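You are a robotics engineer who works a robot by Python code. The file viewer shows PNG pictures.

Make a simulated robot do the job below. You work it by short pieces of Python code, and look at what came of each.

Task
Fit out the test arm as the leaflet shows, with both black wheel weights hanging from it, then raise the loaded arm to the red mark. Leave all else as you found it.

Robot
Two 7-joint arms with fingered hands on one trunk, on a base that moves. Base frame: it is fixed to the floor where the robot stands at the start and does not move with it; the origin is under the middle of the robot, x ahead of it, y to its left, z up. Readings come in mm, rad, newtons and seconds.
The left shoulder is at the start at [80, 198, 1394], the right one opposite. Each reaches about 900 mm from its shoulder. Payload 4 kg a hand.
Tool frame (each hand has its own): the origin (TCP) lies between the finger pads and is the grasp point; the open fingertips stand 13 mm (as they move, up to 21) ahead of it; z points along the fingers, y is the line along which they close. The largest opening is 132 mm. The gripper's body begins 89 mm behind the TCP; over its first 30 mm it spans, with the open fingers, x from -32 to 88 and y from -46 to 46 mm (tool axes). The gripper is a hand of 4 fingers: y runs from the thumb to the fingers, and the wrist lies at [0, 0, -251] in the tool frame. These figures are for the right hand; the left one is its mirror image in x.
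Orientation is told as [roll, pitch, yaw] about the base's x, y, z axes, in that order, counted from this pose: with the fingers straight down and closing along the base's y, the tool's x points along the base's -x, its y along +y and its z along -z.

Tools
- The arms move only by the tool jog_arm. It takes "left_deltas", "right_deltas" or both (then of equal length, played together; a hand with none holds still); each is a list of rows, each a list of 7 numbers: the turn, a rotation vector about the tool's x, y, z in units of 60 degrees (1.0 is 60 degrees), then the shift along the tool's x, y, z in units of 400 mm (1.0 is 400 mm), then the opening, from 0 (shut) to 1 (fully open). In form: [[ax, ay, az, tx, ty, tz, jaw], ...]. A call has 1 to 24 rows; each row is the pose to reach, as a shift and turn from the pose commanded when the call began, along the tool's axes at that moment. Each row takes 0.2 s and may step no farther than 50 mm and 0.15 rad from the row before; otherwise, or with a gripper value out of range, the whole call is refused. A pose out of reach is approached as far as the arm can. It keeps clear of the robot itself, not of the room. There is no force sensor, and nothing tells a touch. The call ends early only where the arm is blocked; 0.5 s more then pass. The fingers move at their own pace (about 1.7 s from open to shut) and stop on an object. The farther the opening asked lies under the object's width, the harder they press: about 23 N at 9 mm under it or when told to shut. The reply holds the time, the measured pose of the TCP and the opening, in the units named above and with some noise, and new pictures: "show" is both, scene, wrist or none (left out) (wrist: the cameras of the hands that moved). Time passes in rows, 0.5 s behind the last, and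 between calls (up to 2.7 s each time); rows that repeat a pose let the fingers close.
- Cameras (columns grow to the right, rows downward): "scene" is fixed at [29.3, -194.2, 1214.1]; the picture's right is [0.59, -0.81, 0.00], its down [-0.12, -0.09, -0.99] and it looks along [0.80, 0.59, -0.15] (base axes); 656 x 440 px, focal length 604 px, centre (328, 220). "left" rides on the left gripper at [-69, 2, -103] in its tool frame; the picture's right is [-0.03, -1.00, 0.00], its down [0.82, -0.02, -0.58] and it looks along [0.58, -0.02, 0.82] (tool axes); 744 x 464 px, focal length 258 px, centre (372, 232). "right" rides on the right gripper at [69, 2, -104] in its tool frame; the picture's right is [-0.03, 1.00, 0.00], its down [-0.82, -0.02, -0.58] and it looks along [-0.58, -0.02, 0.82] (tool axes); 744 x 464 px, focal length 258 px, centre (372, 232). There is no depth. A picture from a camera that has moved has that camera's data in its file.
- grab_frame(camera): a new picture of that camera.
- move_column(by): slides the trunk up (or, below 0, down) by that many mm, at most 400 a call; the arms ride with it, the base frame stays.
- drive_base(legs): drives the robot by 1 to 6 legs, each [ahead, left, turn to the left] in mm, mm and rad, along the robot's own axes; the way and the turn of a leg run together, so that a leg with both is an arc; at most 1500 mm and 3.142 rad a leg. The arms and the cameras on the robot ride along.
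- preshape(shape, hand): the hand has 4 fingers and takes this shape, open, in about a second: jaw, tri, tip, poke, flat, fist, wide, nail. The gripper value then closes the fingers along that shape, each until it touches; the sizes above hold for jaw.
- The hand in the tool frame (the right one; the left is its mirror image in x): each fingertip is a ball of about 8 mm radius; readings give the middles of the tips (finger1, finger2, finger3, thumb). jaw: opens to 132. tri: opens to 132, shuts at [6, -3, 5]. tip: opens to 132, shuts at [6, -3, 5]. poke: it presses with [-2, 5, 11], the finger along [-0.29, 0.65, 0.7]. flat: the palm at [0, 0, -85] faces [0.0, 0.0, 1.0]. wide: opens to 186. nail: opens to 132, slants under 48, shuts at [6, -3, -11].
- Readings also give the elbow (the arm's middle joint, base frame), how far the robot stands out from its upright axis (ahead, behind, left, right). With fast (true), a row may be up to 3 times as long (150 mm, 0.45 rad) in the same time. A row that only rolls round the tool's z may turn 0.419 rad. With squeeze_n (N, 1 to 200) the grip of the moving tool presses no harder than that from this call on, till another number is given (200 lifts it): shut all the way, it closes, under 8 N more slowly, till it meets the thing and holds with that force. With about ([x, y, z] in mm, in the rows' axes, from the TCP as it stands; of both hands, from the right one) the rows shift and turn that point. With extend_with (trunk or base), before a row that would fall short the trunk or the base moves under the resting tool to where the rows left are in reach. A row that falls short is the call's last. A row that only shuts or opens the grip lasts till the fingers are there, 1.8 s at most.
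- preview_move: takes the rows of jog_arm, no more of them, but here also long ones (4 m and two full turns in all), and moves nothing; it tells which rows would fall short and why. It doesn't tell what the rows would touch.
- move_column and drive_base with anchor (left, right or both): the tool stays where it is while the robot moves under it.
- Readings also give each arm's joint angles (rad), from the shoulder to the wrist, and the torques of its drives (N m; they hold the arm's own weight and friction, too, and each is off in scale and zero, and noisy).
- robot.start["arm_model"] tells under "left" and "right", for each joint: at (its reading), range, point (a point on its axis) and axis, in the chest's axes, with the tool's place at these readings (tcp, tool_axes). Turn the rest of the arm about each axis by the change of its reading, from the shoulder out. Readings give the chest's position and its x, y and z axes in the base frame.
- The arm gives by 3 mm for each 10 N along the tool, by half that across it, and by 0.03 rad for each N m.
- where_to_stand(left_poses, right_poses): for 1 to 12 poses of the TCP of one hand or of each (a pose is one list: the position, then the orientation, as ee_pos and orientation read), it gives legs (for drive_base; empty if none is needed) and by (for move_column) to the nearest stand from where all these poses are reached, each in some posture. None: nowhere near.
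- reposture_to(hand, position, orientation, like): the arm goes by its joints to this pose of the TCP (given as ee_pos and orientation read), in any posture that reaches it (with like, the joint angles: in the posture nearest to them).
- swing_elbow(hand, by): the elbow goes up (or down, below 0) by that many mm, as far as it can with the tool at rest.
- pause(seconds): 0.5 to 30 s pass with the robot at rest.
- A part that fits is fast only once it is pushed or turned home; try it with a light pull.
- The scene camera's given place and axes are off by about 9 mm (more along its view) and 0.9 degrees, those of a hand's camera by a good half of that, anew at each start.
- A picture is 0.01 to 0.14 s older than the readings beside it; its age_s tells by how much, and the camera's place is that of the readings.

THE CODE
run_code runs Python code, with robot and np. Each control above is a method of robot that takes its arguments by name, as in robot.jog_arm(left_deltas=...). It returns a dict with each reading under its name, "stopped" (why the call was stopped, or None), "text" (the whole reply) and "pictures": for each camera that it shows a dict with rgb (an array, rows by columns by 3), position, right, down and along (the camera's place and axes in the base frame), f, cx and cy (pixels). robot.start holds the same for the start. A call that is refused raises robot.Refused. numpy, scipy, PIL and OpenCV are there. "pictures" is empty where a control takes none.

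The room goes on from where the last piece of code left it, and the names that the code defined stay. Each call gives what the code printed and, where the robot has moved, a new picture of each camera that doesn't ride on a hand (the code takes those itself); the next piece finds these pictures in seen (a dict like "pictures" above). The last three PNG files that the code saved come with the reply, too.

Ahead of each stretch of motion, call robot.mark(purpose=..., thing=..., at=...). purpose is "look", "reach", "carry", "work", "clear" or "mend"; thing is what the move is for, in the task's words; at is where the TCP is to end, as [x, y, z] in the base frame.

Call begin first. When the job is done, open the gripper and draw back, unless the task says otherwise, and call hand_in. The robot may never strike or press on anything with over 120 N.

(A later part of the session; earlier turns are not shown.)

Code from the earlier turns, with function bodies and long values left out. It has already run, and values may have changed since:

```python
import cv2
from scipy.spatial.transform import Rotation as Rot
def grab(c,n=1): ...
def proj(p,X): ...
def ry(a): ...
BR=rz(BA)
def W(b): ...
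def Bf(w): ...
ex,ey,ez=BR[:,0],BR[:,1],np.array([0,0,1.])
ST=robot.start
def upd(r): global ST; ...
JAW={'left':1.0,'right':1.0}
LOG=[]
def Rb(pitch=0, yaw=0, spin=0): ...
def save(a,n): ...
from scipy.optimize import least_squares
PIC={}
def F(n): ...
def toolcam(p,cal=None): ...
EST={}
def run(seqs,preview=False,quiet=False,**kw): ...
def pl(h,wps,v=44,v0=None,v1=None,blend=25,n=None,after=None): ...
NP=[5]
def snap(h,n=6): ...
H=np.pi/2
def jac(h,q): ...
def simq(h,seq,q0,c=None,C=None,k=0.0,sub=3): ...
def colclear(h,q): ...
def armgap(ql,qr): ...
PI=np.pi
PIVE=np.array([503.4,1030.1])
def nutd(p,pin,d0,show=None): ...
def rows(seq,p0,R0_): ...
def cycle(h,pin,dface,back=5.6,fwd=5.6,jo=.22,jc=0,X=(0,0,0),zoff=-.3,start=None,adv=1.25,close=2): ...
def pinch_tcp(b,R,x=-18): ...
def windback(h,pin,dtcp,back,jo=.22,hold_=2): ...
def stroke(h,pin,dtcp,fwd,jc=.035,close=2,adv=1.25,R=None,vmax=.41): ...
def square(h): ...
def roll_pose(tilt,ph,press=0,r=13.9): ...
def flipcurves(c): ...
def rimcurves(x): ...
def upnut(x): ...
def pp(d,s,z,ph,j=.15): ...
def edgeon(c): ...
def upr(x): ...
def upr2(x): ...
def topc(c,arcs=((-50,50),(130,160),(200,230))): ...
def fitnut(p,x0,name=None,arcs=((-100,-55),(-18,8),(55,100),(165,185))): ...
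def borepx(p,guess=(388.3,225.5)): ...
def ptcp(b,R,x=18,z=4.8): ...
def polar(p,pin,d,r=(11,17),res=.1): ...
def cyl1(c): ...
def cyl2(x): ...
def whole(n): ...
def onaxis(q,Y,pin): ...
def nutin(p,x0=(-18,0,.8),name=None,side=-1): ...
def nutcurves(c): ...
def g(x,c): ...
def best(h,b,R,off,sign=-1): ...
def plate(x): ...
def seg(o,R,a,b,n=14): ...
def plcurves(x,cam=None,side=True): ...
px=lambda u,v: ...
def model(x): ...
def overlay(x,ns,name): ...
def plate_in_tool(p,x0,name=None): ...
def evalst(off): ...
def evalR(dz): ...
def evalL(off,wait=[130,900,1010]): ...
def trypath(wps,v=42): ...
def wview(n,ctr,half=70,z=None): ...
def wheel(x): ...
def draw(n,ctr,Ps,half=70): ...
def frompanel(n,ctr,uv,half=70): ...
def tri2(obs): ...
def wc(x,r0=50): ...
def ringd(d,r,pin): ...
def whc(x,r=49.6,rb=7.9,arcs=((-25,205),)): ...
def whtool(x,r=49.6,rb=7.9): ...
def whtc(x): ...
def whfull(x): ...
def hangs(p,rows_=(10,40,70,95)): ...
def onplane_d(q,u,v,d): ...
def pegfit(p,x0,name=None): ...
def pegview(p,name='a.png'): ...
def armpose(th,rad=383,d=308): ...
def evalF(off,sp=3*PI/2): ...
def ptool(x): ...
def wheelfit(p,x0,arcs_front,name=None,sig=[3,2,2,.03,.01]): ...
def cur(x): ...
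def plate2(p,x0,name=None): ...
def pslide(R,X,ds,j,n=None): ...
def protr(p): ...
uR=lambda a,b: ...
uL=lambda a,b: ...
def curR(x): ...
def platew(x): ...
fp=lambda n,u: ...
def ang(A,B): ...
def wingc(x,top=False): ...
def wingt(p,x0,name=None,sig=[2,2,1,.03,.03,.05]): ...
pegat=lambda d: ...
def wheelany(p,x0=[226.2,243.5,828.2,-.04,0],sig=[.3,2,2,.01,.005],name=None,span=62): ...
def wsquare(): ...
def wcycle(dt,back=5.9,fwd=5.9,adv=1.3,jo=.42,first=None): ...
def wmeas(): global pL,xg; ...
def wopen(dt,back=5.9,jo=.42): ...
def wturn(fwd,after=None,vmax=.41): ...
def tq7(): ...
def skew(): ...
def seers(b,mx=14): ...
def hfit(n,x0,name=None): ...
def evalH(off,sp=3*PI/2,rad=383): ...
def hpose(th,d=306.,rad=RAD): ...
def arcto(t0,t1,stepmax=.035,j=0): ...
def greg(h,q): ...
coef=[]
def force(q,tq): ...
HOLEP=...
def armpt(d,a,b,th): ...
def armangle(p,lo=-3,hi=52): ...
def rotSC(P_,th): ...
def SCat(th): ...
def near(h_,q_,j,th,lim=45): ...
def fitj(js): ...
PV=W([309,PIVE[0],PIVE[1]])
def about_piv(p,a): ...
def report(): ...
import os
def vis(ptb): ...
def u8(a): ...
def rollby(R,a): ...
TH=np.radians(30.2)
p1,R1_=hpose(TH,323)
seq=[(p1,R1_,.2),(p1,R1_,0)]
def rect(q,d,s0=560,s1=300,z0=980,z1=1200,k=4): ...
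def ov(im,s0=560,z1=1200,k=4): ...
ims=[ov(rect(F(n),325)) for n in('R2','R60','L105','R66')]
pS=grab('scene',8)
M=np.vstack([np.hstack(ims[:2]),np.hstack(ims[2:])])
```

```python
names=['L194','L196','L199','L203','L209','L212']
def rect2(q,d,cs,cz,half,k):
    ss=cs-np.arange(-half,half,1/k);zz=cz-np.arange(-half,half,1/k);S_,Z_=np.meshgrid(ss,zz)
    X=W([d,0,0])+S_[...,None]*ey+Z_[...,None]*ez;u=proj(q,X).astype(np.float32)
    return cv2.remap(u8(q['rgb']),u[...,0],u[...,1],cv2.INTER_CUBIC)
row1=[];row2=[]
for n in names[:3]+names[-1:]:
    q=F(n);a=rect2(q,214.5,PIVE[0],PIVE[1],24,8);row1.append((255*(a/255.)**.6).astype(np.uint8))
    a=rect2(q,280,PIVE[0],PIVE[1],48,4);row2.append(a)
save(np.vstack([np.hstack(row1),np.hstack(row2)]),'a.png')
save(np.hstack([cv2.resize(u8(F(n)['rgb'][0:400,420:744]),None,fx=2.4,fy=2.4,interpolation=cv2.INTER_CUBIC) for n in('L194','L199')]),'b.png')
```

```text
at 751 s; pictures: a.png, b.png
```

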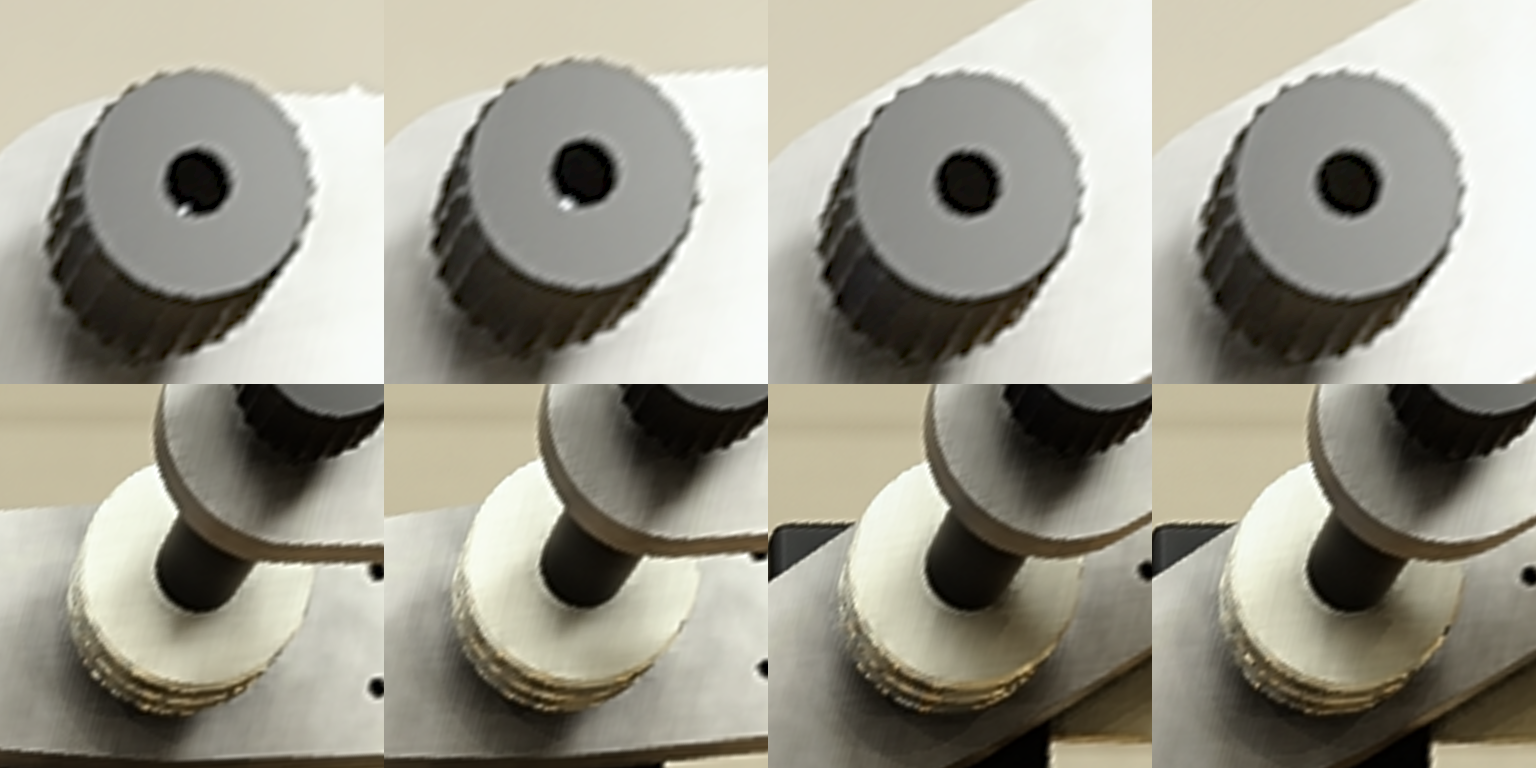

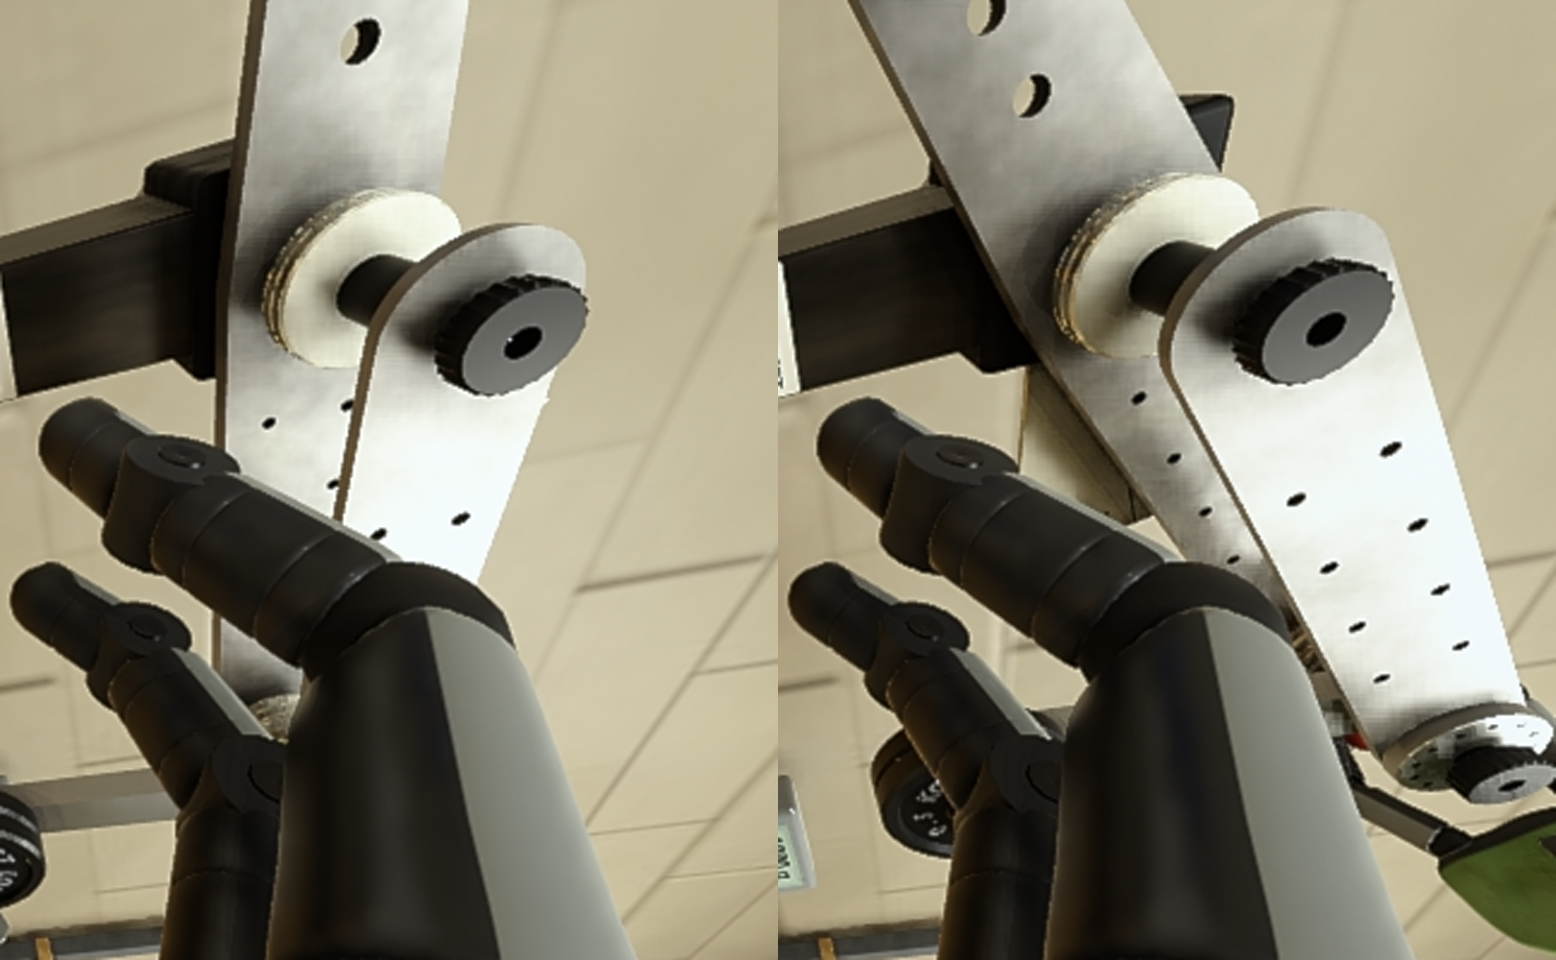

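```python
st={r['clock']:r for r in LOG[-14:]};print(list(st))
def resid(r):
    q=np.array(r['right_joint angles']);Y=greg('right',q);return np.array(r['right_joint torques'])-np.array([np.r_[Y[j],1]@coef[j][0] for j in range(7)]),q
ks=list(st)
def where(ra,rb=None):
    e,q=resid(ra)
    if rb is not None: e=e-resid(rb)[0]
    t,Rq,J=jac('right',q);w=1/(np.array([c[1] for c in coef])+.03*np.abs(e)+.03)
    out=[]
    for name,pt in(('handle',[0,-20,-14]),('upperfinger',[0,45,-50]),('palm',[0,46,-100]),('camera',[80,10,-104]),('wrist',[0,40,-200])):
        r_=Rq@np.array(pt)/1000;Jp=J[:3]+np.cross(J[3:].T,r_).T
        Fm,rs,*_=np.linalg.lstsq(Jp.T*w[:,None],e*w,rcond=None);out.append((name,round(float(np.sqrt(rs[0]/4)),1),round(float(np.linalg.norm(Fm)))))
    print(out)
k48=[k for k in ks if abs(k-743.8)<.1][0];k26=[k for k in ks if abs(k-741.5)<.1][0];k19=[k for k in ks if abs(k-736.7)<.1][0]
where(st[k19]);where(st[k26]);where(st[k48]);where(st[k48],st[k26])
# angle against fixed features
ref=F('L199');G0=cv2.cvtColor(u8(ref['rgb']),cv2.COLOR_RGB2GRAY)
def bp_plane(q,uv,n,c):
    d_=q['along']+(uv[0]-q['cx'])/q['f']*q['right']+(uv[1]-q['cy'])/q['f']*q['down'];t=(c-n@q['position'])/(n@d_);return q['position']+t*d_
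O=W([0,0,0])
stat=[((203,114),'z',712),((269,88),'z',712),((165,100),'z',706),((264,74),'z',706),((109,16),'z',700),((156,44),'z',700),((402,115),'d',338),((421,110),'d',338),((411,166),'d',338),((428,162),'d',338),((412,138),'d',338),((414,355),'d',540),((403,369),'d',540),((360,385),'z',715),((360,432),'z',715),((349,348),'z',705),((648,136),'d',214.5)]
P3=np.array([bp_plane(ref,uv,ez if k=='z' else ex,c+(ez if k=='z' else ex)@O) for uv,k,c in stat]);U0=np.array([s[0] for s in stat],np.float32)
def refine(n):
    q=dict(F(n));G=cv2.cvtColor(u8(q['rgb']),cv2.COLOR_RGB2GRAY)
    U,ok,er=cv2.calcOpticalFlowPyrLK(G0,G,U0.reshape(-1,1,2),proj(q,P3).astype(np.float32).reshape(-1,1,2),winSize=(13,13),maxLevel=1,flags=cv2.OPTFLOW_USE_INITIAL_FLOW);U=U.reshape(-1,2)
    def mk_(x):
        Rr=Rot.from_rotvec(x[3:]).as_matrix();o=dict(q);o['position']=q['position']+x[:3]
        for k in('right','down','along'): o[k]=Rr@q[k]
        return o
    s=least_squares(lambda x:np.r_[(proj(mk_(x),P3)-U).ravel()/.15,x[:3]/3,x[3:]/.01],np.zeros(6),loss='soft_l1');return mk_(s.x),np.median(np.abs(s.fun[:-6]))*.15
def holeang(q,guess):
    G=u8(q['rgb']).astype(float).mean(2);out=[]
    for d,a,b,r_ in HOLEP[2:]:
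        X=armpt(d,a,b,np.radians(guess));u=proj(q,X)
        if not(8<u[0]<735 and 8<u[1]<455): continue
        for it in range(3):
            x0,y0=int(round(u[0])),int(round(u[1]));pt=G[y0-6:y0+7,x0-6:x0+7];bg=np.median(pt);wv=np.clip(bg*.8-pt,0,None)
            if bg<120 or wv.sum()<40: u=None;break
            yy,xx=np.mgrid[y0-6:y0+7,x0-6:x0+7];u=np.array([(wv*xx).sum(),(wv*yy).sum()])/wv.sum()
        if u is None: continue
        B=Bf(bp_plane(q,u,ex,d+ex@O));out.append(round(float(np.degrees(np.arctan2(B[2]-PIVE[1],PIVE[0]-B[1])-np.arctan2(b,a))),2))
    return out
for n,g_ in(('L194',0),('L196',4.5),('L199',30),('L202',30),('L203',30),('L205',30),('L206',30),('L207',30),('L209',30),('L211',30),('L212',29)):
    q,e=refine(n);o=holeang(q,g_);print(n,round(e,2),np.median(o) if o else None,o)
```

```text
[724.4, 725.5, 731.8, 735.1, 736.7, 741.5, 742.7, 743.8, 744.4, 745.2, 746.2, 747.5, 749.5, 750.6]
[('handle', 1.3, 20), ('upperfinger', 1.2, 21), ('palm', 2.6, 24), ('camera', 11.2, 16), ('wrist', 7.6, 29)]
[('handle', 0.9, 31), ('upperfinger', 0.3, 31), ('palm', 2.0, 35), ('camera', 13.9, 42), ('wrist', 8.4, 45)]
[('handle', 0.9, 50), ('upperfinger', 2.0, 51), ('palm', 3.1, 58), ('camera', 18.6, 73), ('wrist', 10.1, 75)]
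[('handle', 2.1, 23), ('upperfinger', 2.8, 23), ('palm', 3.4, 26), ('camera', 11.9, 19), ('wrist', 7.8, 32)]
L194 0.15 0.08 [0.08]
L196 0.14 4.109999999999999 [4.12, 4.1]
L199 0.0 30.025 [29.95, 30.03, 30.0, 30.05, 29.98, 30.04, 30.05, 30.02]
L202 0.07 29.939999999999998 [29.83, 29.95, 29.93, 29.92, 29.93, 30.01, 29.98, 30.0]
L203 0.04 30.0 [29.83, 30.0, 29.96, 29.99, 30.0, 30.03, 30.04, 30.0]
L205 0.05 29.965 [29.89, 29.95, 29.96, 29.96, 29.97, 29.98, 29.98, 29.97]
L206 0.05 30.025 [30.0, 30.03, 30.02, 30.01, 30.03, 30.0, 30.03, 30.05]
L207 0.05 30.025 [29.97, 30.01, 30.05, 29.99, 30.05, 29.99, 30.05, 30.04]
L209 0.07 30.01 [29.95, 30.13, 29.95, 30.03, 30.03, 29.97, 30.01, 30.01]
L211 0.07 29.955 [29.85, 29.98, 29.96, 29.91, 29.95, 29.9, 29.97, 29.96]
L212 0.05 28.98 [28.95, 29.12, 28.94, 28.95, 28.98, 28.98, 28.99, 29.03]
at 751 s; pictures: none, as the robot has not moved
```

```python
Rh=hpose(np.radians(30.8))[1];t0_=TH-.036;t1_=np.radians(33.4)
robot.mark(purpose='work',thing='loaded test arm (red handle)',at=[float(x) for x in hpose(np.radians(31.3),326)[0]])
seq=[]
for f in np.linspace(0,1,7)[1:]:
    t_=t0_+(t1_-t0_)*f;seq.append((hpose(t_,323+3*f)[0],hpose(min(t_,np.radians(31.2)))[1],0))
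run({'right':seq},quiet=True)
report()
q,e=refine('L%d'%NP[0]);o=holeang(q,30);print('arm',np.median(o),o)
```

```text
residual [-5.9 12.6 11.8  8.6  3.5  4.4  0.3] force by hand (d,s,z) [-1.7 10.2 20.1] moment [ 0.18  0.44 -0.06]
pic L213
hand th 31.09 d 329.8 rad 372.9 | tan 22.5 radial 1.7 axial -1.7 | arm (29.75, 1746) tips [[17.8, -3.8, 0.1], [-17.7, 4.1, 3.1], [-18.5, -6.4, 5.5], [17.9, -12.5, 5.2]] tq [-6.11, 27.44, 23.46, 12.83, 3.69, 5.56, 0.49]
arm 29.955 [29.83, 30.01, 29.89, 29.95, 29.95, 30.01, 29.98, 29.96]
at 752 s; pictures: scene
```

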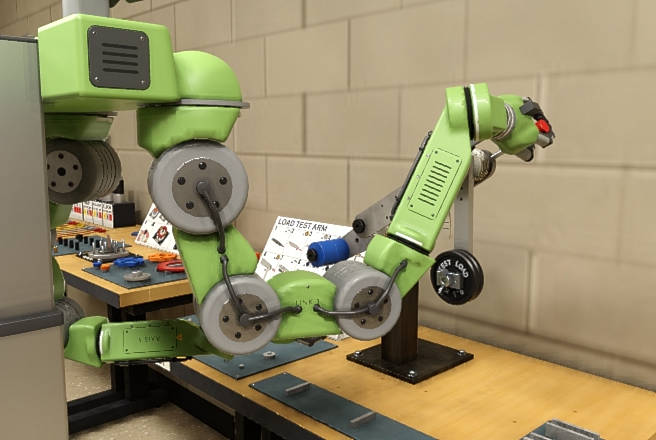

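```python
print(ST['right_joint angles'],Bf(np.array(ST['right_elbow'])))
```

```text
[0.393, 0.286, 1.051, 1.349, 0.988, -1.496, -0.346] [-76.2   228.338 990.9  ]
at 752 s; pictures: none, as the robot has not moved
```

```python
T30=np.radians(30.1)
tc=toolcam(PIC['R210'])
def camat(p,R):
    o=dict(tc);o['position']=p+R@tc['position']
    for k in('right','down','along'): o[k]=R@tc[k]
    return o
mark_=W([325,PIVE[0]-135*np.cos(np.radians(44)),PIVE[1]+135*np.sin(np.radians(44))])
prel,Rrel=hpose(T30,327)
def mkret(d,a,b,yaw):
    pe=armpt(d,a,b,T30);Re=Rb(H,0,PI/2-T30)@ry(yaw)
    s0=[(hpose(np.radians(31.5),326.5)[0],Rrel,.12),(prel,Rrel,.3),(prel-Rrel[:,2]*4,Rrel,.42)]
    s=pl('right',[(prel-Rrel[:,2]*70,Rrel,.45),(prel-Rrel[:,2]*135,Rrel,.45),(pe,Re,.45)],v=40,v0=12,after=s0)
    return s,pe,Re
qr=np.array(ST['right_joint angles']);ql=np.array(ST['left_joint angles'])
for d,a,b,yaw in((130,330,45,.45),(120,300,50,.4),(130,280,50,.35),(140,350,50,.55),(110,330,50,.45)):
    s,pe,Re=mkret(d,a,b,yaw);Q=simq('right',s,qr);c=camat(pe,Re)
    B=Bf(c['position']);rel=np.array([PIVE[0]-B[1],B[2]-PIVE[1]]);
    print((d,a,b,yaw),len(s),'px',proj(c,mark_).round(),proj(c,PV).round(),'cam',B.round(),'b',round(-rel[0]*np.sin(T30)+rel[1]*np.cos(T30)),'q',Q[-1].round(2),'err',Q[:,7].max().round(1),'col',round(min(colclear('right',x) for x in Q)),'gap',round(min(armgap(ql,x) for x in Q)))
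s,pe,Re=mkret(130,330,45,.45);Q=simq('right',s,qr)
for x,r_ in zip(Q,s): print(Bf(r_[0]).round(),round(r_[2],2),near('right',x[:7],r_[2],T30))
```

```text
(130, 330, 45, 0.45) 11 px [365.  21.] [ 327. -142.] cam [  12.  253. 1224.] b 42 q [ 0.72 -0.08  1.5   1.56  1.85 -2.13  0.1   0.  ] err 0.0 col 90 gap 294
(120, 300, 50, 0.4) 12 px [361.  42.] [ 322. -122.] cam [   3.  286. 1210.] b 47 q [ 0.64 -0.22  1.5   1.74  1.71 -2.1   0.12  0.  ] err 0.0 col 69 gap 294
(130, 280, 50, 0.35) 12 px [360.  45.] [ 317. -137.] cam [  14.  309. 1197.] b 47 q [ 0.51 -0.28  1.46  1.84  1.5  -2.04  0.08  0.  ] err 0.0 col 61 gap 292
(140, 350, 50, 0.55) 12 px [361.  27.] [ 327. -114.] cam [  21.  228. 1244.] b 47 q [ 0.76  0.1   1.5   1.34  2.   -2.21  0.11  0.  ] err 0.0 col 101 gap 294
(110, 330, 50, 0.45) 12 px [362.  32.] [ 326. -117.] cam [  -8.  255. 1228.] b 47 q [ 0.77 -0.1   1.53  1.59  1.92 -2.17  0.15  0.  ] err 0.0 col 83 gap 294
[ 327.  185. 1225.] 0.12 {'tipPin': (31, 'cam'), 'handle': (-2, 'finger'), 'hangerOn': (32, 'cam'), 'bushT': (33, 'cam'), 'fplate': (16, 'cam'), 'discOn': (12, 'cam'), 'nutTip': (21, 'cam')}
[ 327.  181. 1217.] 0.3 {'tipPin': (30, 'cam'), 'handle': (15, 'finger'), 'hangerOn': (32, 'cam'), 'bushT': (32, 'cam'), 'fplate': (16, 'cam'), 'discOn': (11, 'cam'), 'nutTip': (21, 'cam')}
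[ 323.  180. 1217.] 0.42 {'tipPin': (31, 'cam'), 'handle': (20, 'finger'), 'hangerOn': (36, 'cam'), 'bushT': (34, 'cam'), 'fplate': (19, 'cam'), 'discOn': (13, 'cam'), 'nutTip': (21, 'cam')}
[ 311.  179. 1218.] 0.43 {'tipPin': (36, 'cam'), 'handle': (16, 'finger'), 'bushT': (43, 'cam'), 'fplate': (28, 'cam'), 'discOn': (21, 'cam'), 'nutTip': (25, 'cam')}
[ 282.  175. 1220.] 0.44 {'handle': (22, 'finger'), 'nutTip': (44, 'cam')}
[ 244.  171. 1223.] 0.45 {}
[ 206.  167. 1226.] 0.45 {}
[ 177.  184. 1229.] 0.45 {}
[ 153.  213. 1232.] 0.45 {}
[ 137.  232. 1234.] 0.45 {}
[ 130.  240. 1235.] 0.45 {}
at 752 s; pictures: none, as the robot has not moved
```

```python
s,pe,Re=mkret(120,300,52,.47)
r=run({'right':s},preview=True)
if 'short' not in r['text'].split('\n')[0] or 'no row' in r['text'].lower() or 'none' in r['text'].lower().split('\n')[0]:
    robot.mark(purpose='clear',thing='loaded test arm (red handle)',at=[float(x) for x in pe])
    run({'right':s})
    pR=snap('right',6);save(cv2.resize(u8(pR['rgb']),None,fx=2,fy=2,interpolation=cv2.INTER_CUBIC),'b.png')
    pL=snap('left',4);q,e=refine(pL['name']);o=holeang(q,30);print('arm',np.median(o),o)
    pS=grab('scene',8);save(cv2.resize(u8(pS['rgb'][70:420,230:620]),None,fx=3.6,fy=3.6,interpolation=cv2.INTER_CUBIC),'a.png')
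```

```text
12 rows: every row is in reach
right at [ 120.1  271.1 1225.5] err [ 0.1  1.2 -0.1] rot [-1.  0.  0.] grip 59.4 q [ 0.68 -0.13  1.49  1.66  1.84 -2.17  0.17] t 755.2
pic R214
pic L215
arm 29.935000000000002 [29.85, 30.04, 29.9, 29.96, 29.91, 29.95, 29.94, 29.93]
at 755 s; pictures: scene, b.png, a.png
```

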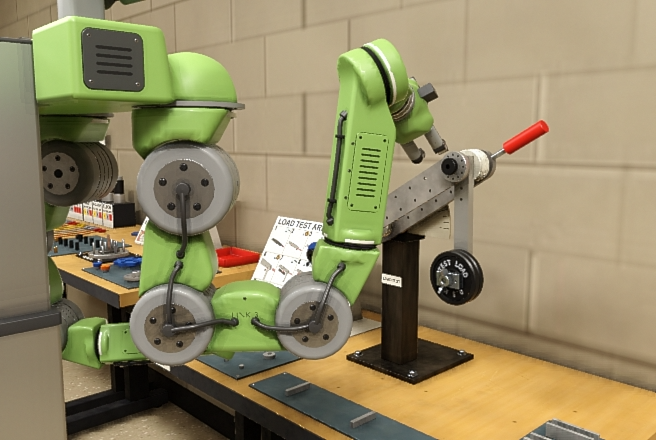

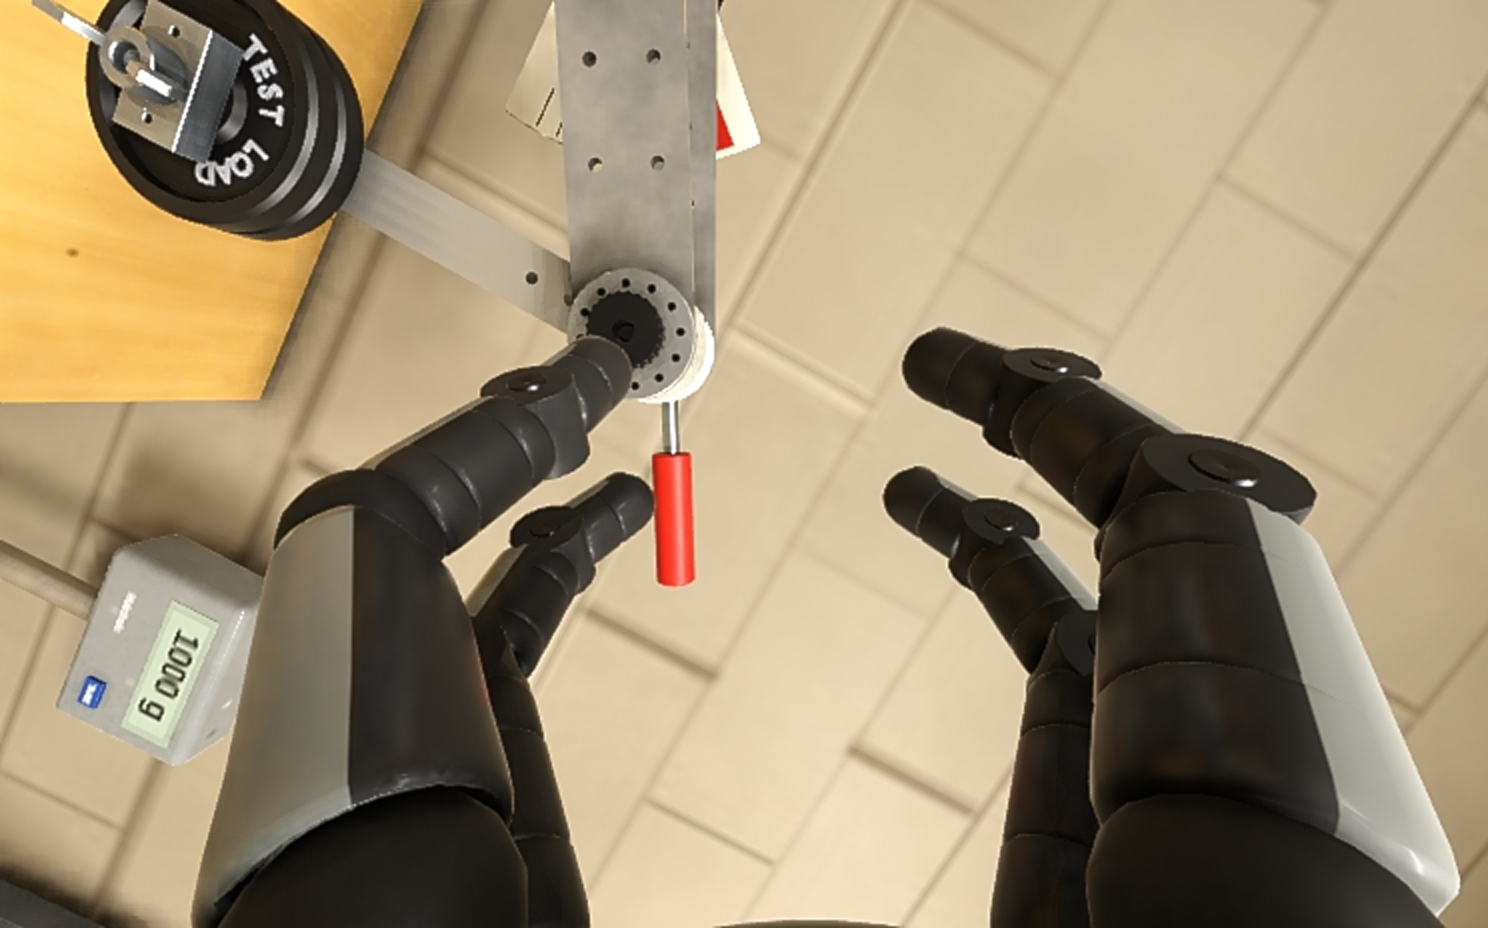

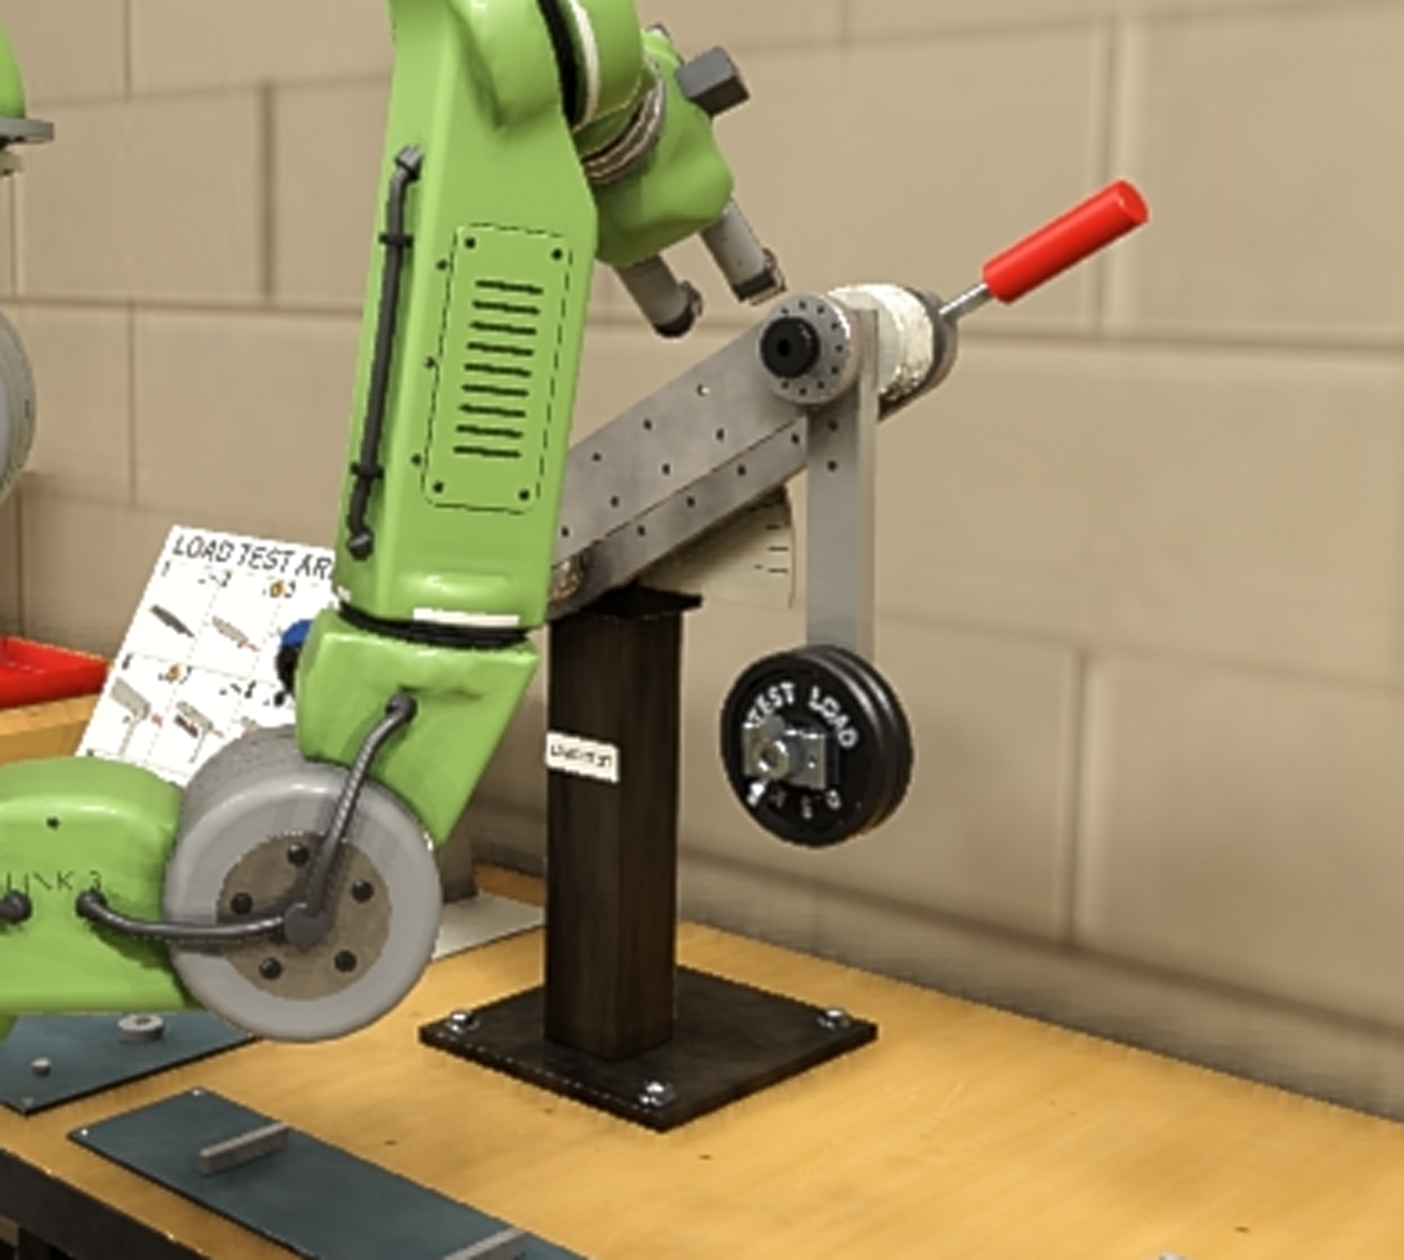

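```python
upd(robot.pause(seconds=4))
pL=snap('left',4);q,e=refine(pL['name']);o=holeang(q,30);print('arm',np.median(o),o)
pR=snap('right',6)
save(cv2.resize(u8(pR['rgb'][0:310,0:420]),None,fx=3.6,fy=3.6,interpolation=cv2.INTER_CUBIC),'b.png')
save(cv2.resize(u8(pL['rgb']),None,fx=1.8,fy=1.8,interpolation=cv2.INTER_CUBIC),'a.png')
print(near('right',np.array(ST['right_joint angles']),JAW['right'],T30,120),near('left',np.array(ST['left_joint angles']),JAW['left'],T30,120))
```

```text
pic L216
arm 29.97 [29.92, 30.01, 29.93, 29.99, 29.92, 29.96, 30.02, 29.98]
pic R217
{'tipPin': (89, 'finger'), 'hangerOn': (115, 'finger'), 'bushT': (107, 'finger'), 'fplate': (95, 'finger'), 'discOn': (86, 'finger'), 'nutTip': (79, 'finger')} {'fplate': (116, 'finger'), 'supports': (82, 'finger'), 'blueOn': (108, 'finger'), 'nutT': (111, 'finger')}
at 759 s; pictures: scene, b.png, a.png
```

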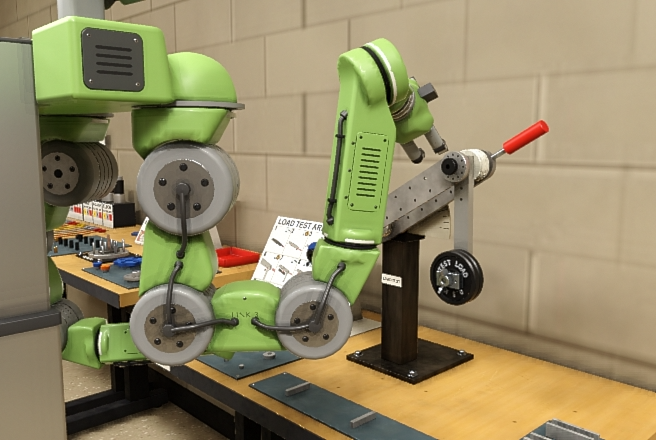

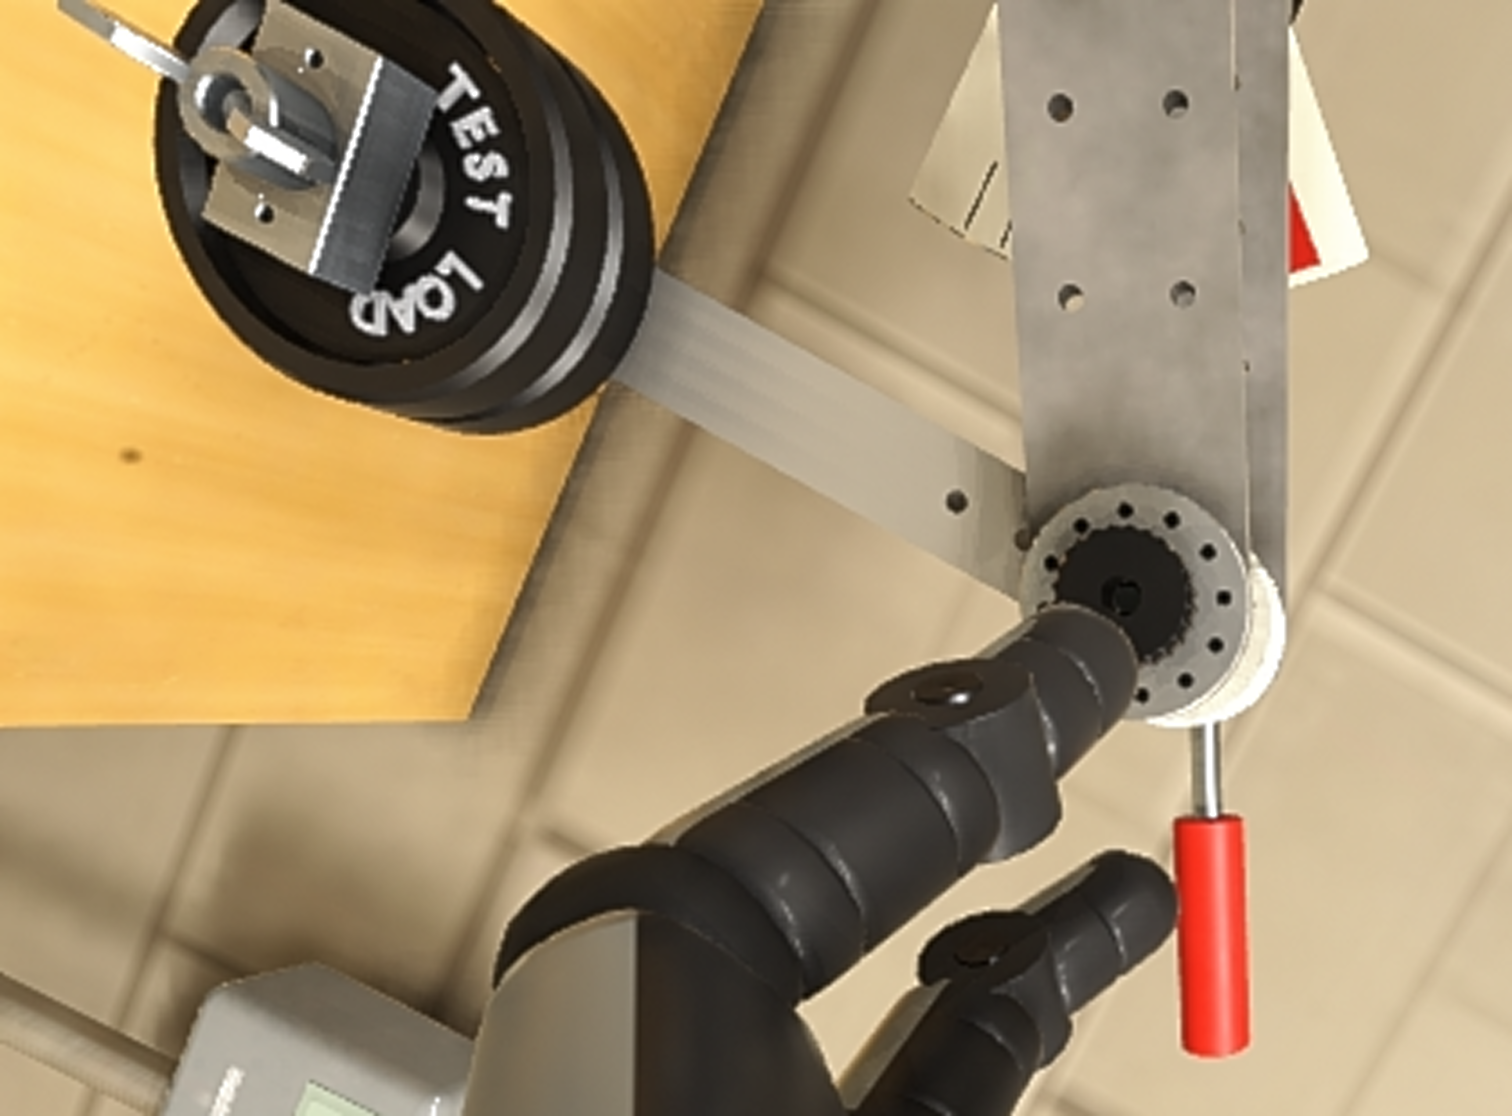

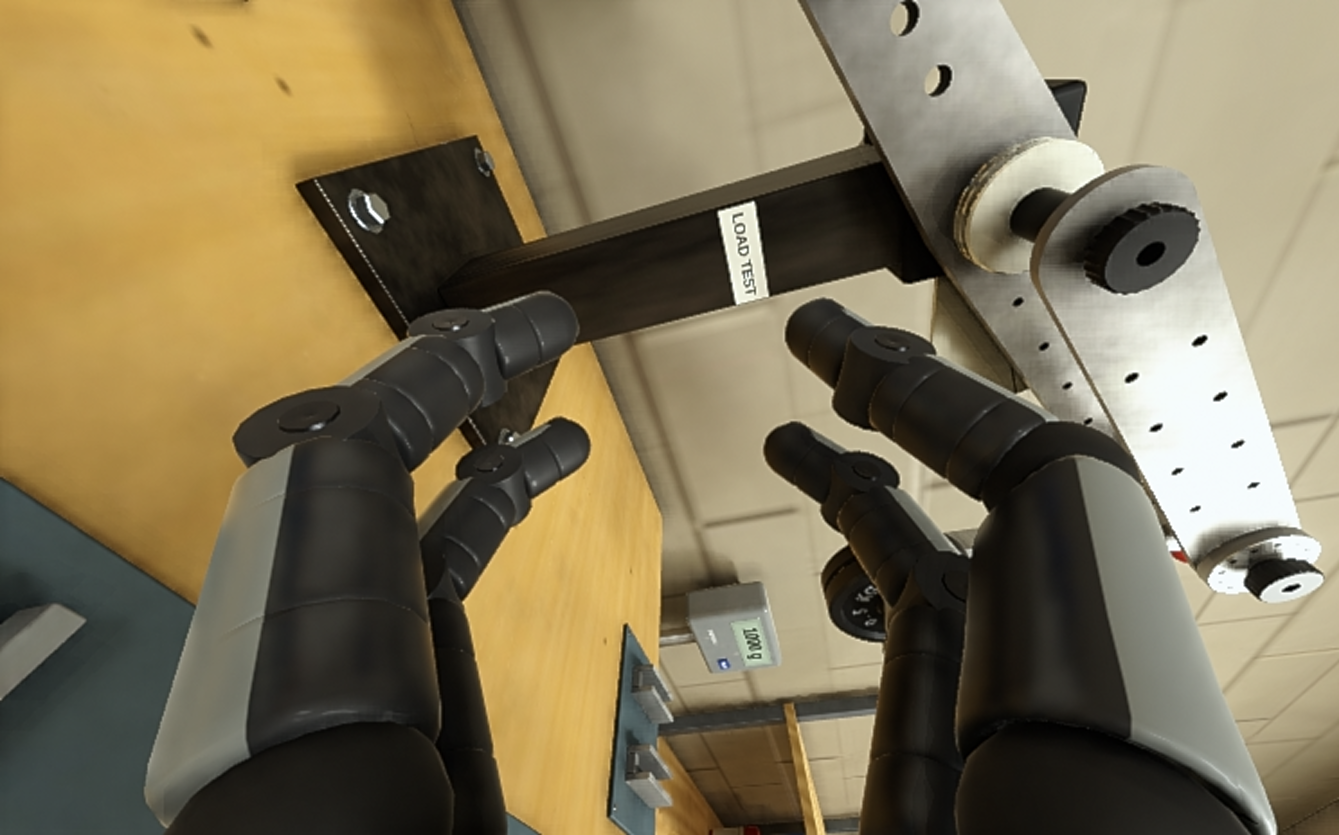

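Request:
hand_in()

```text
Handed in.
```

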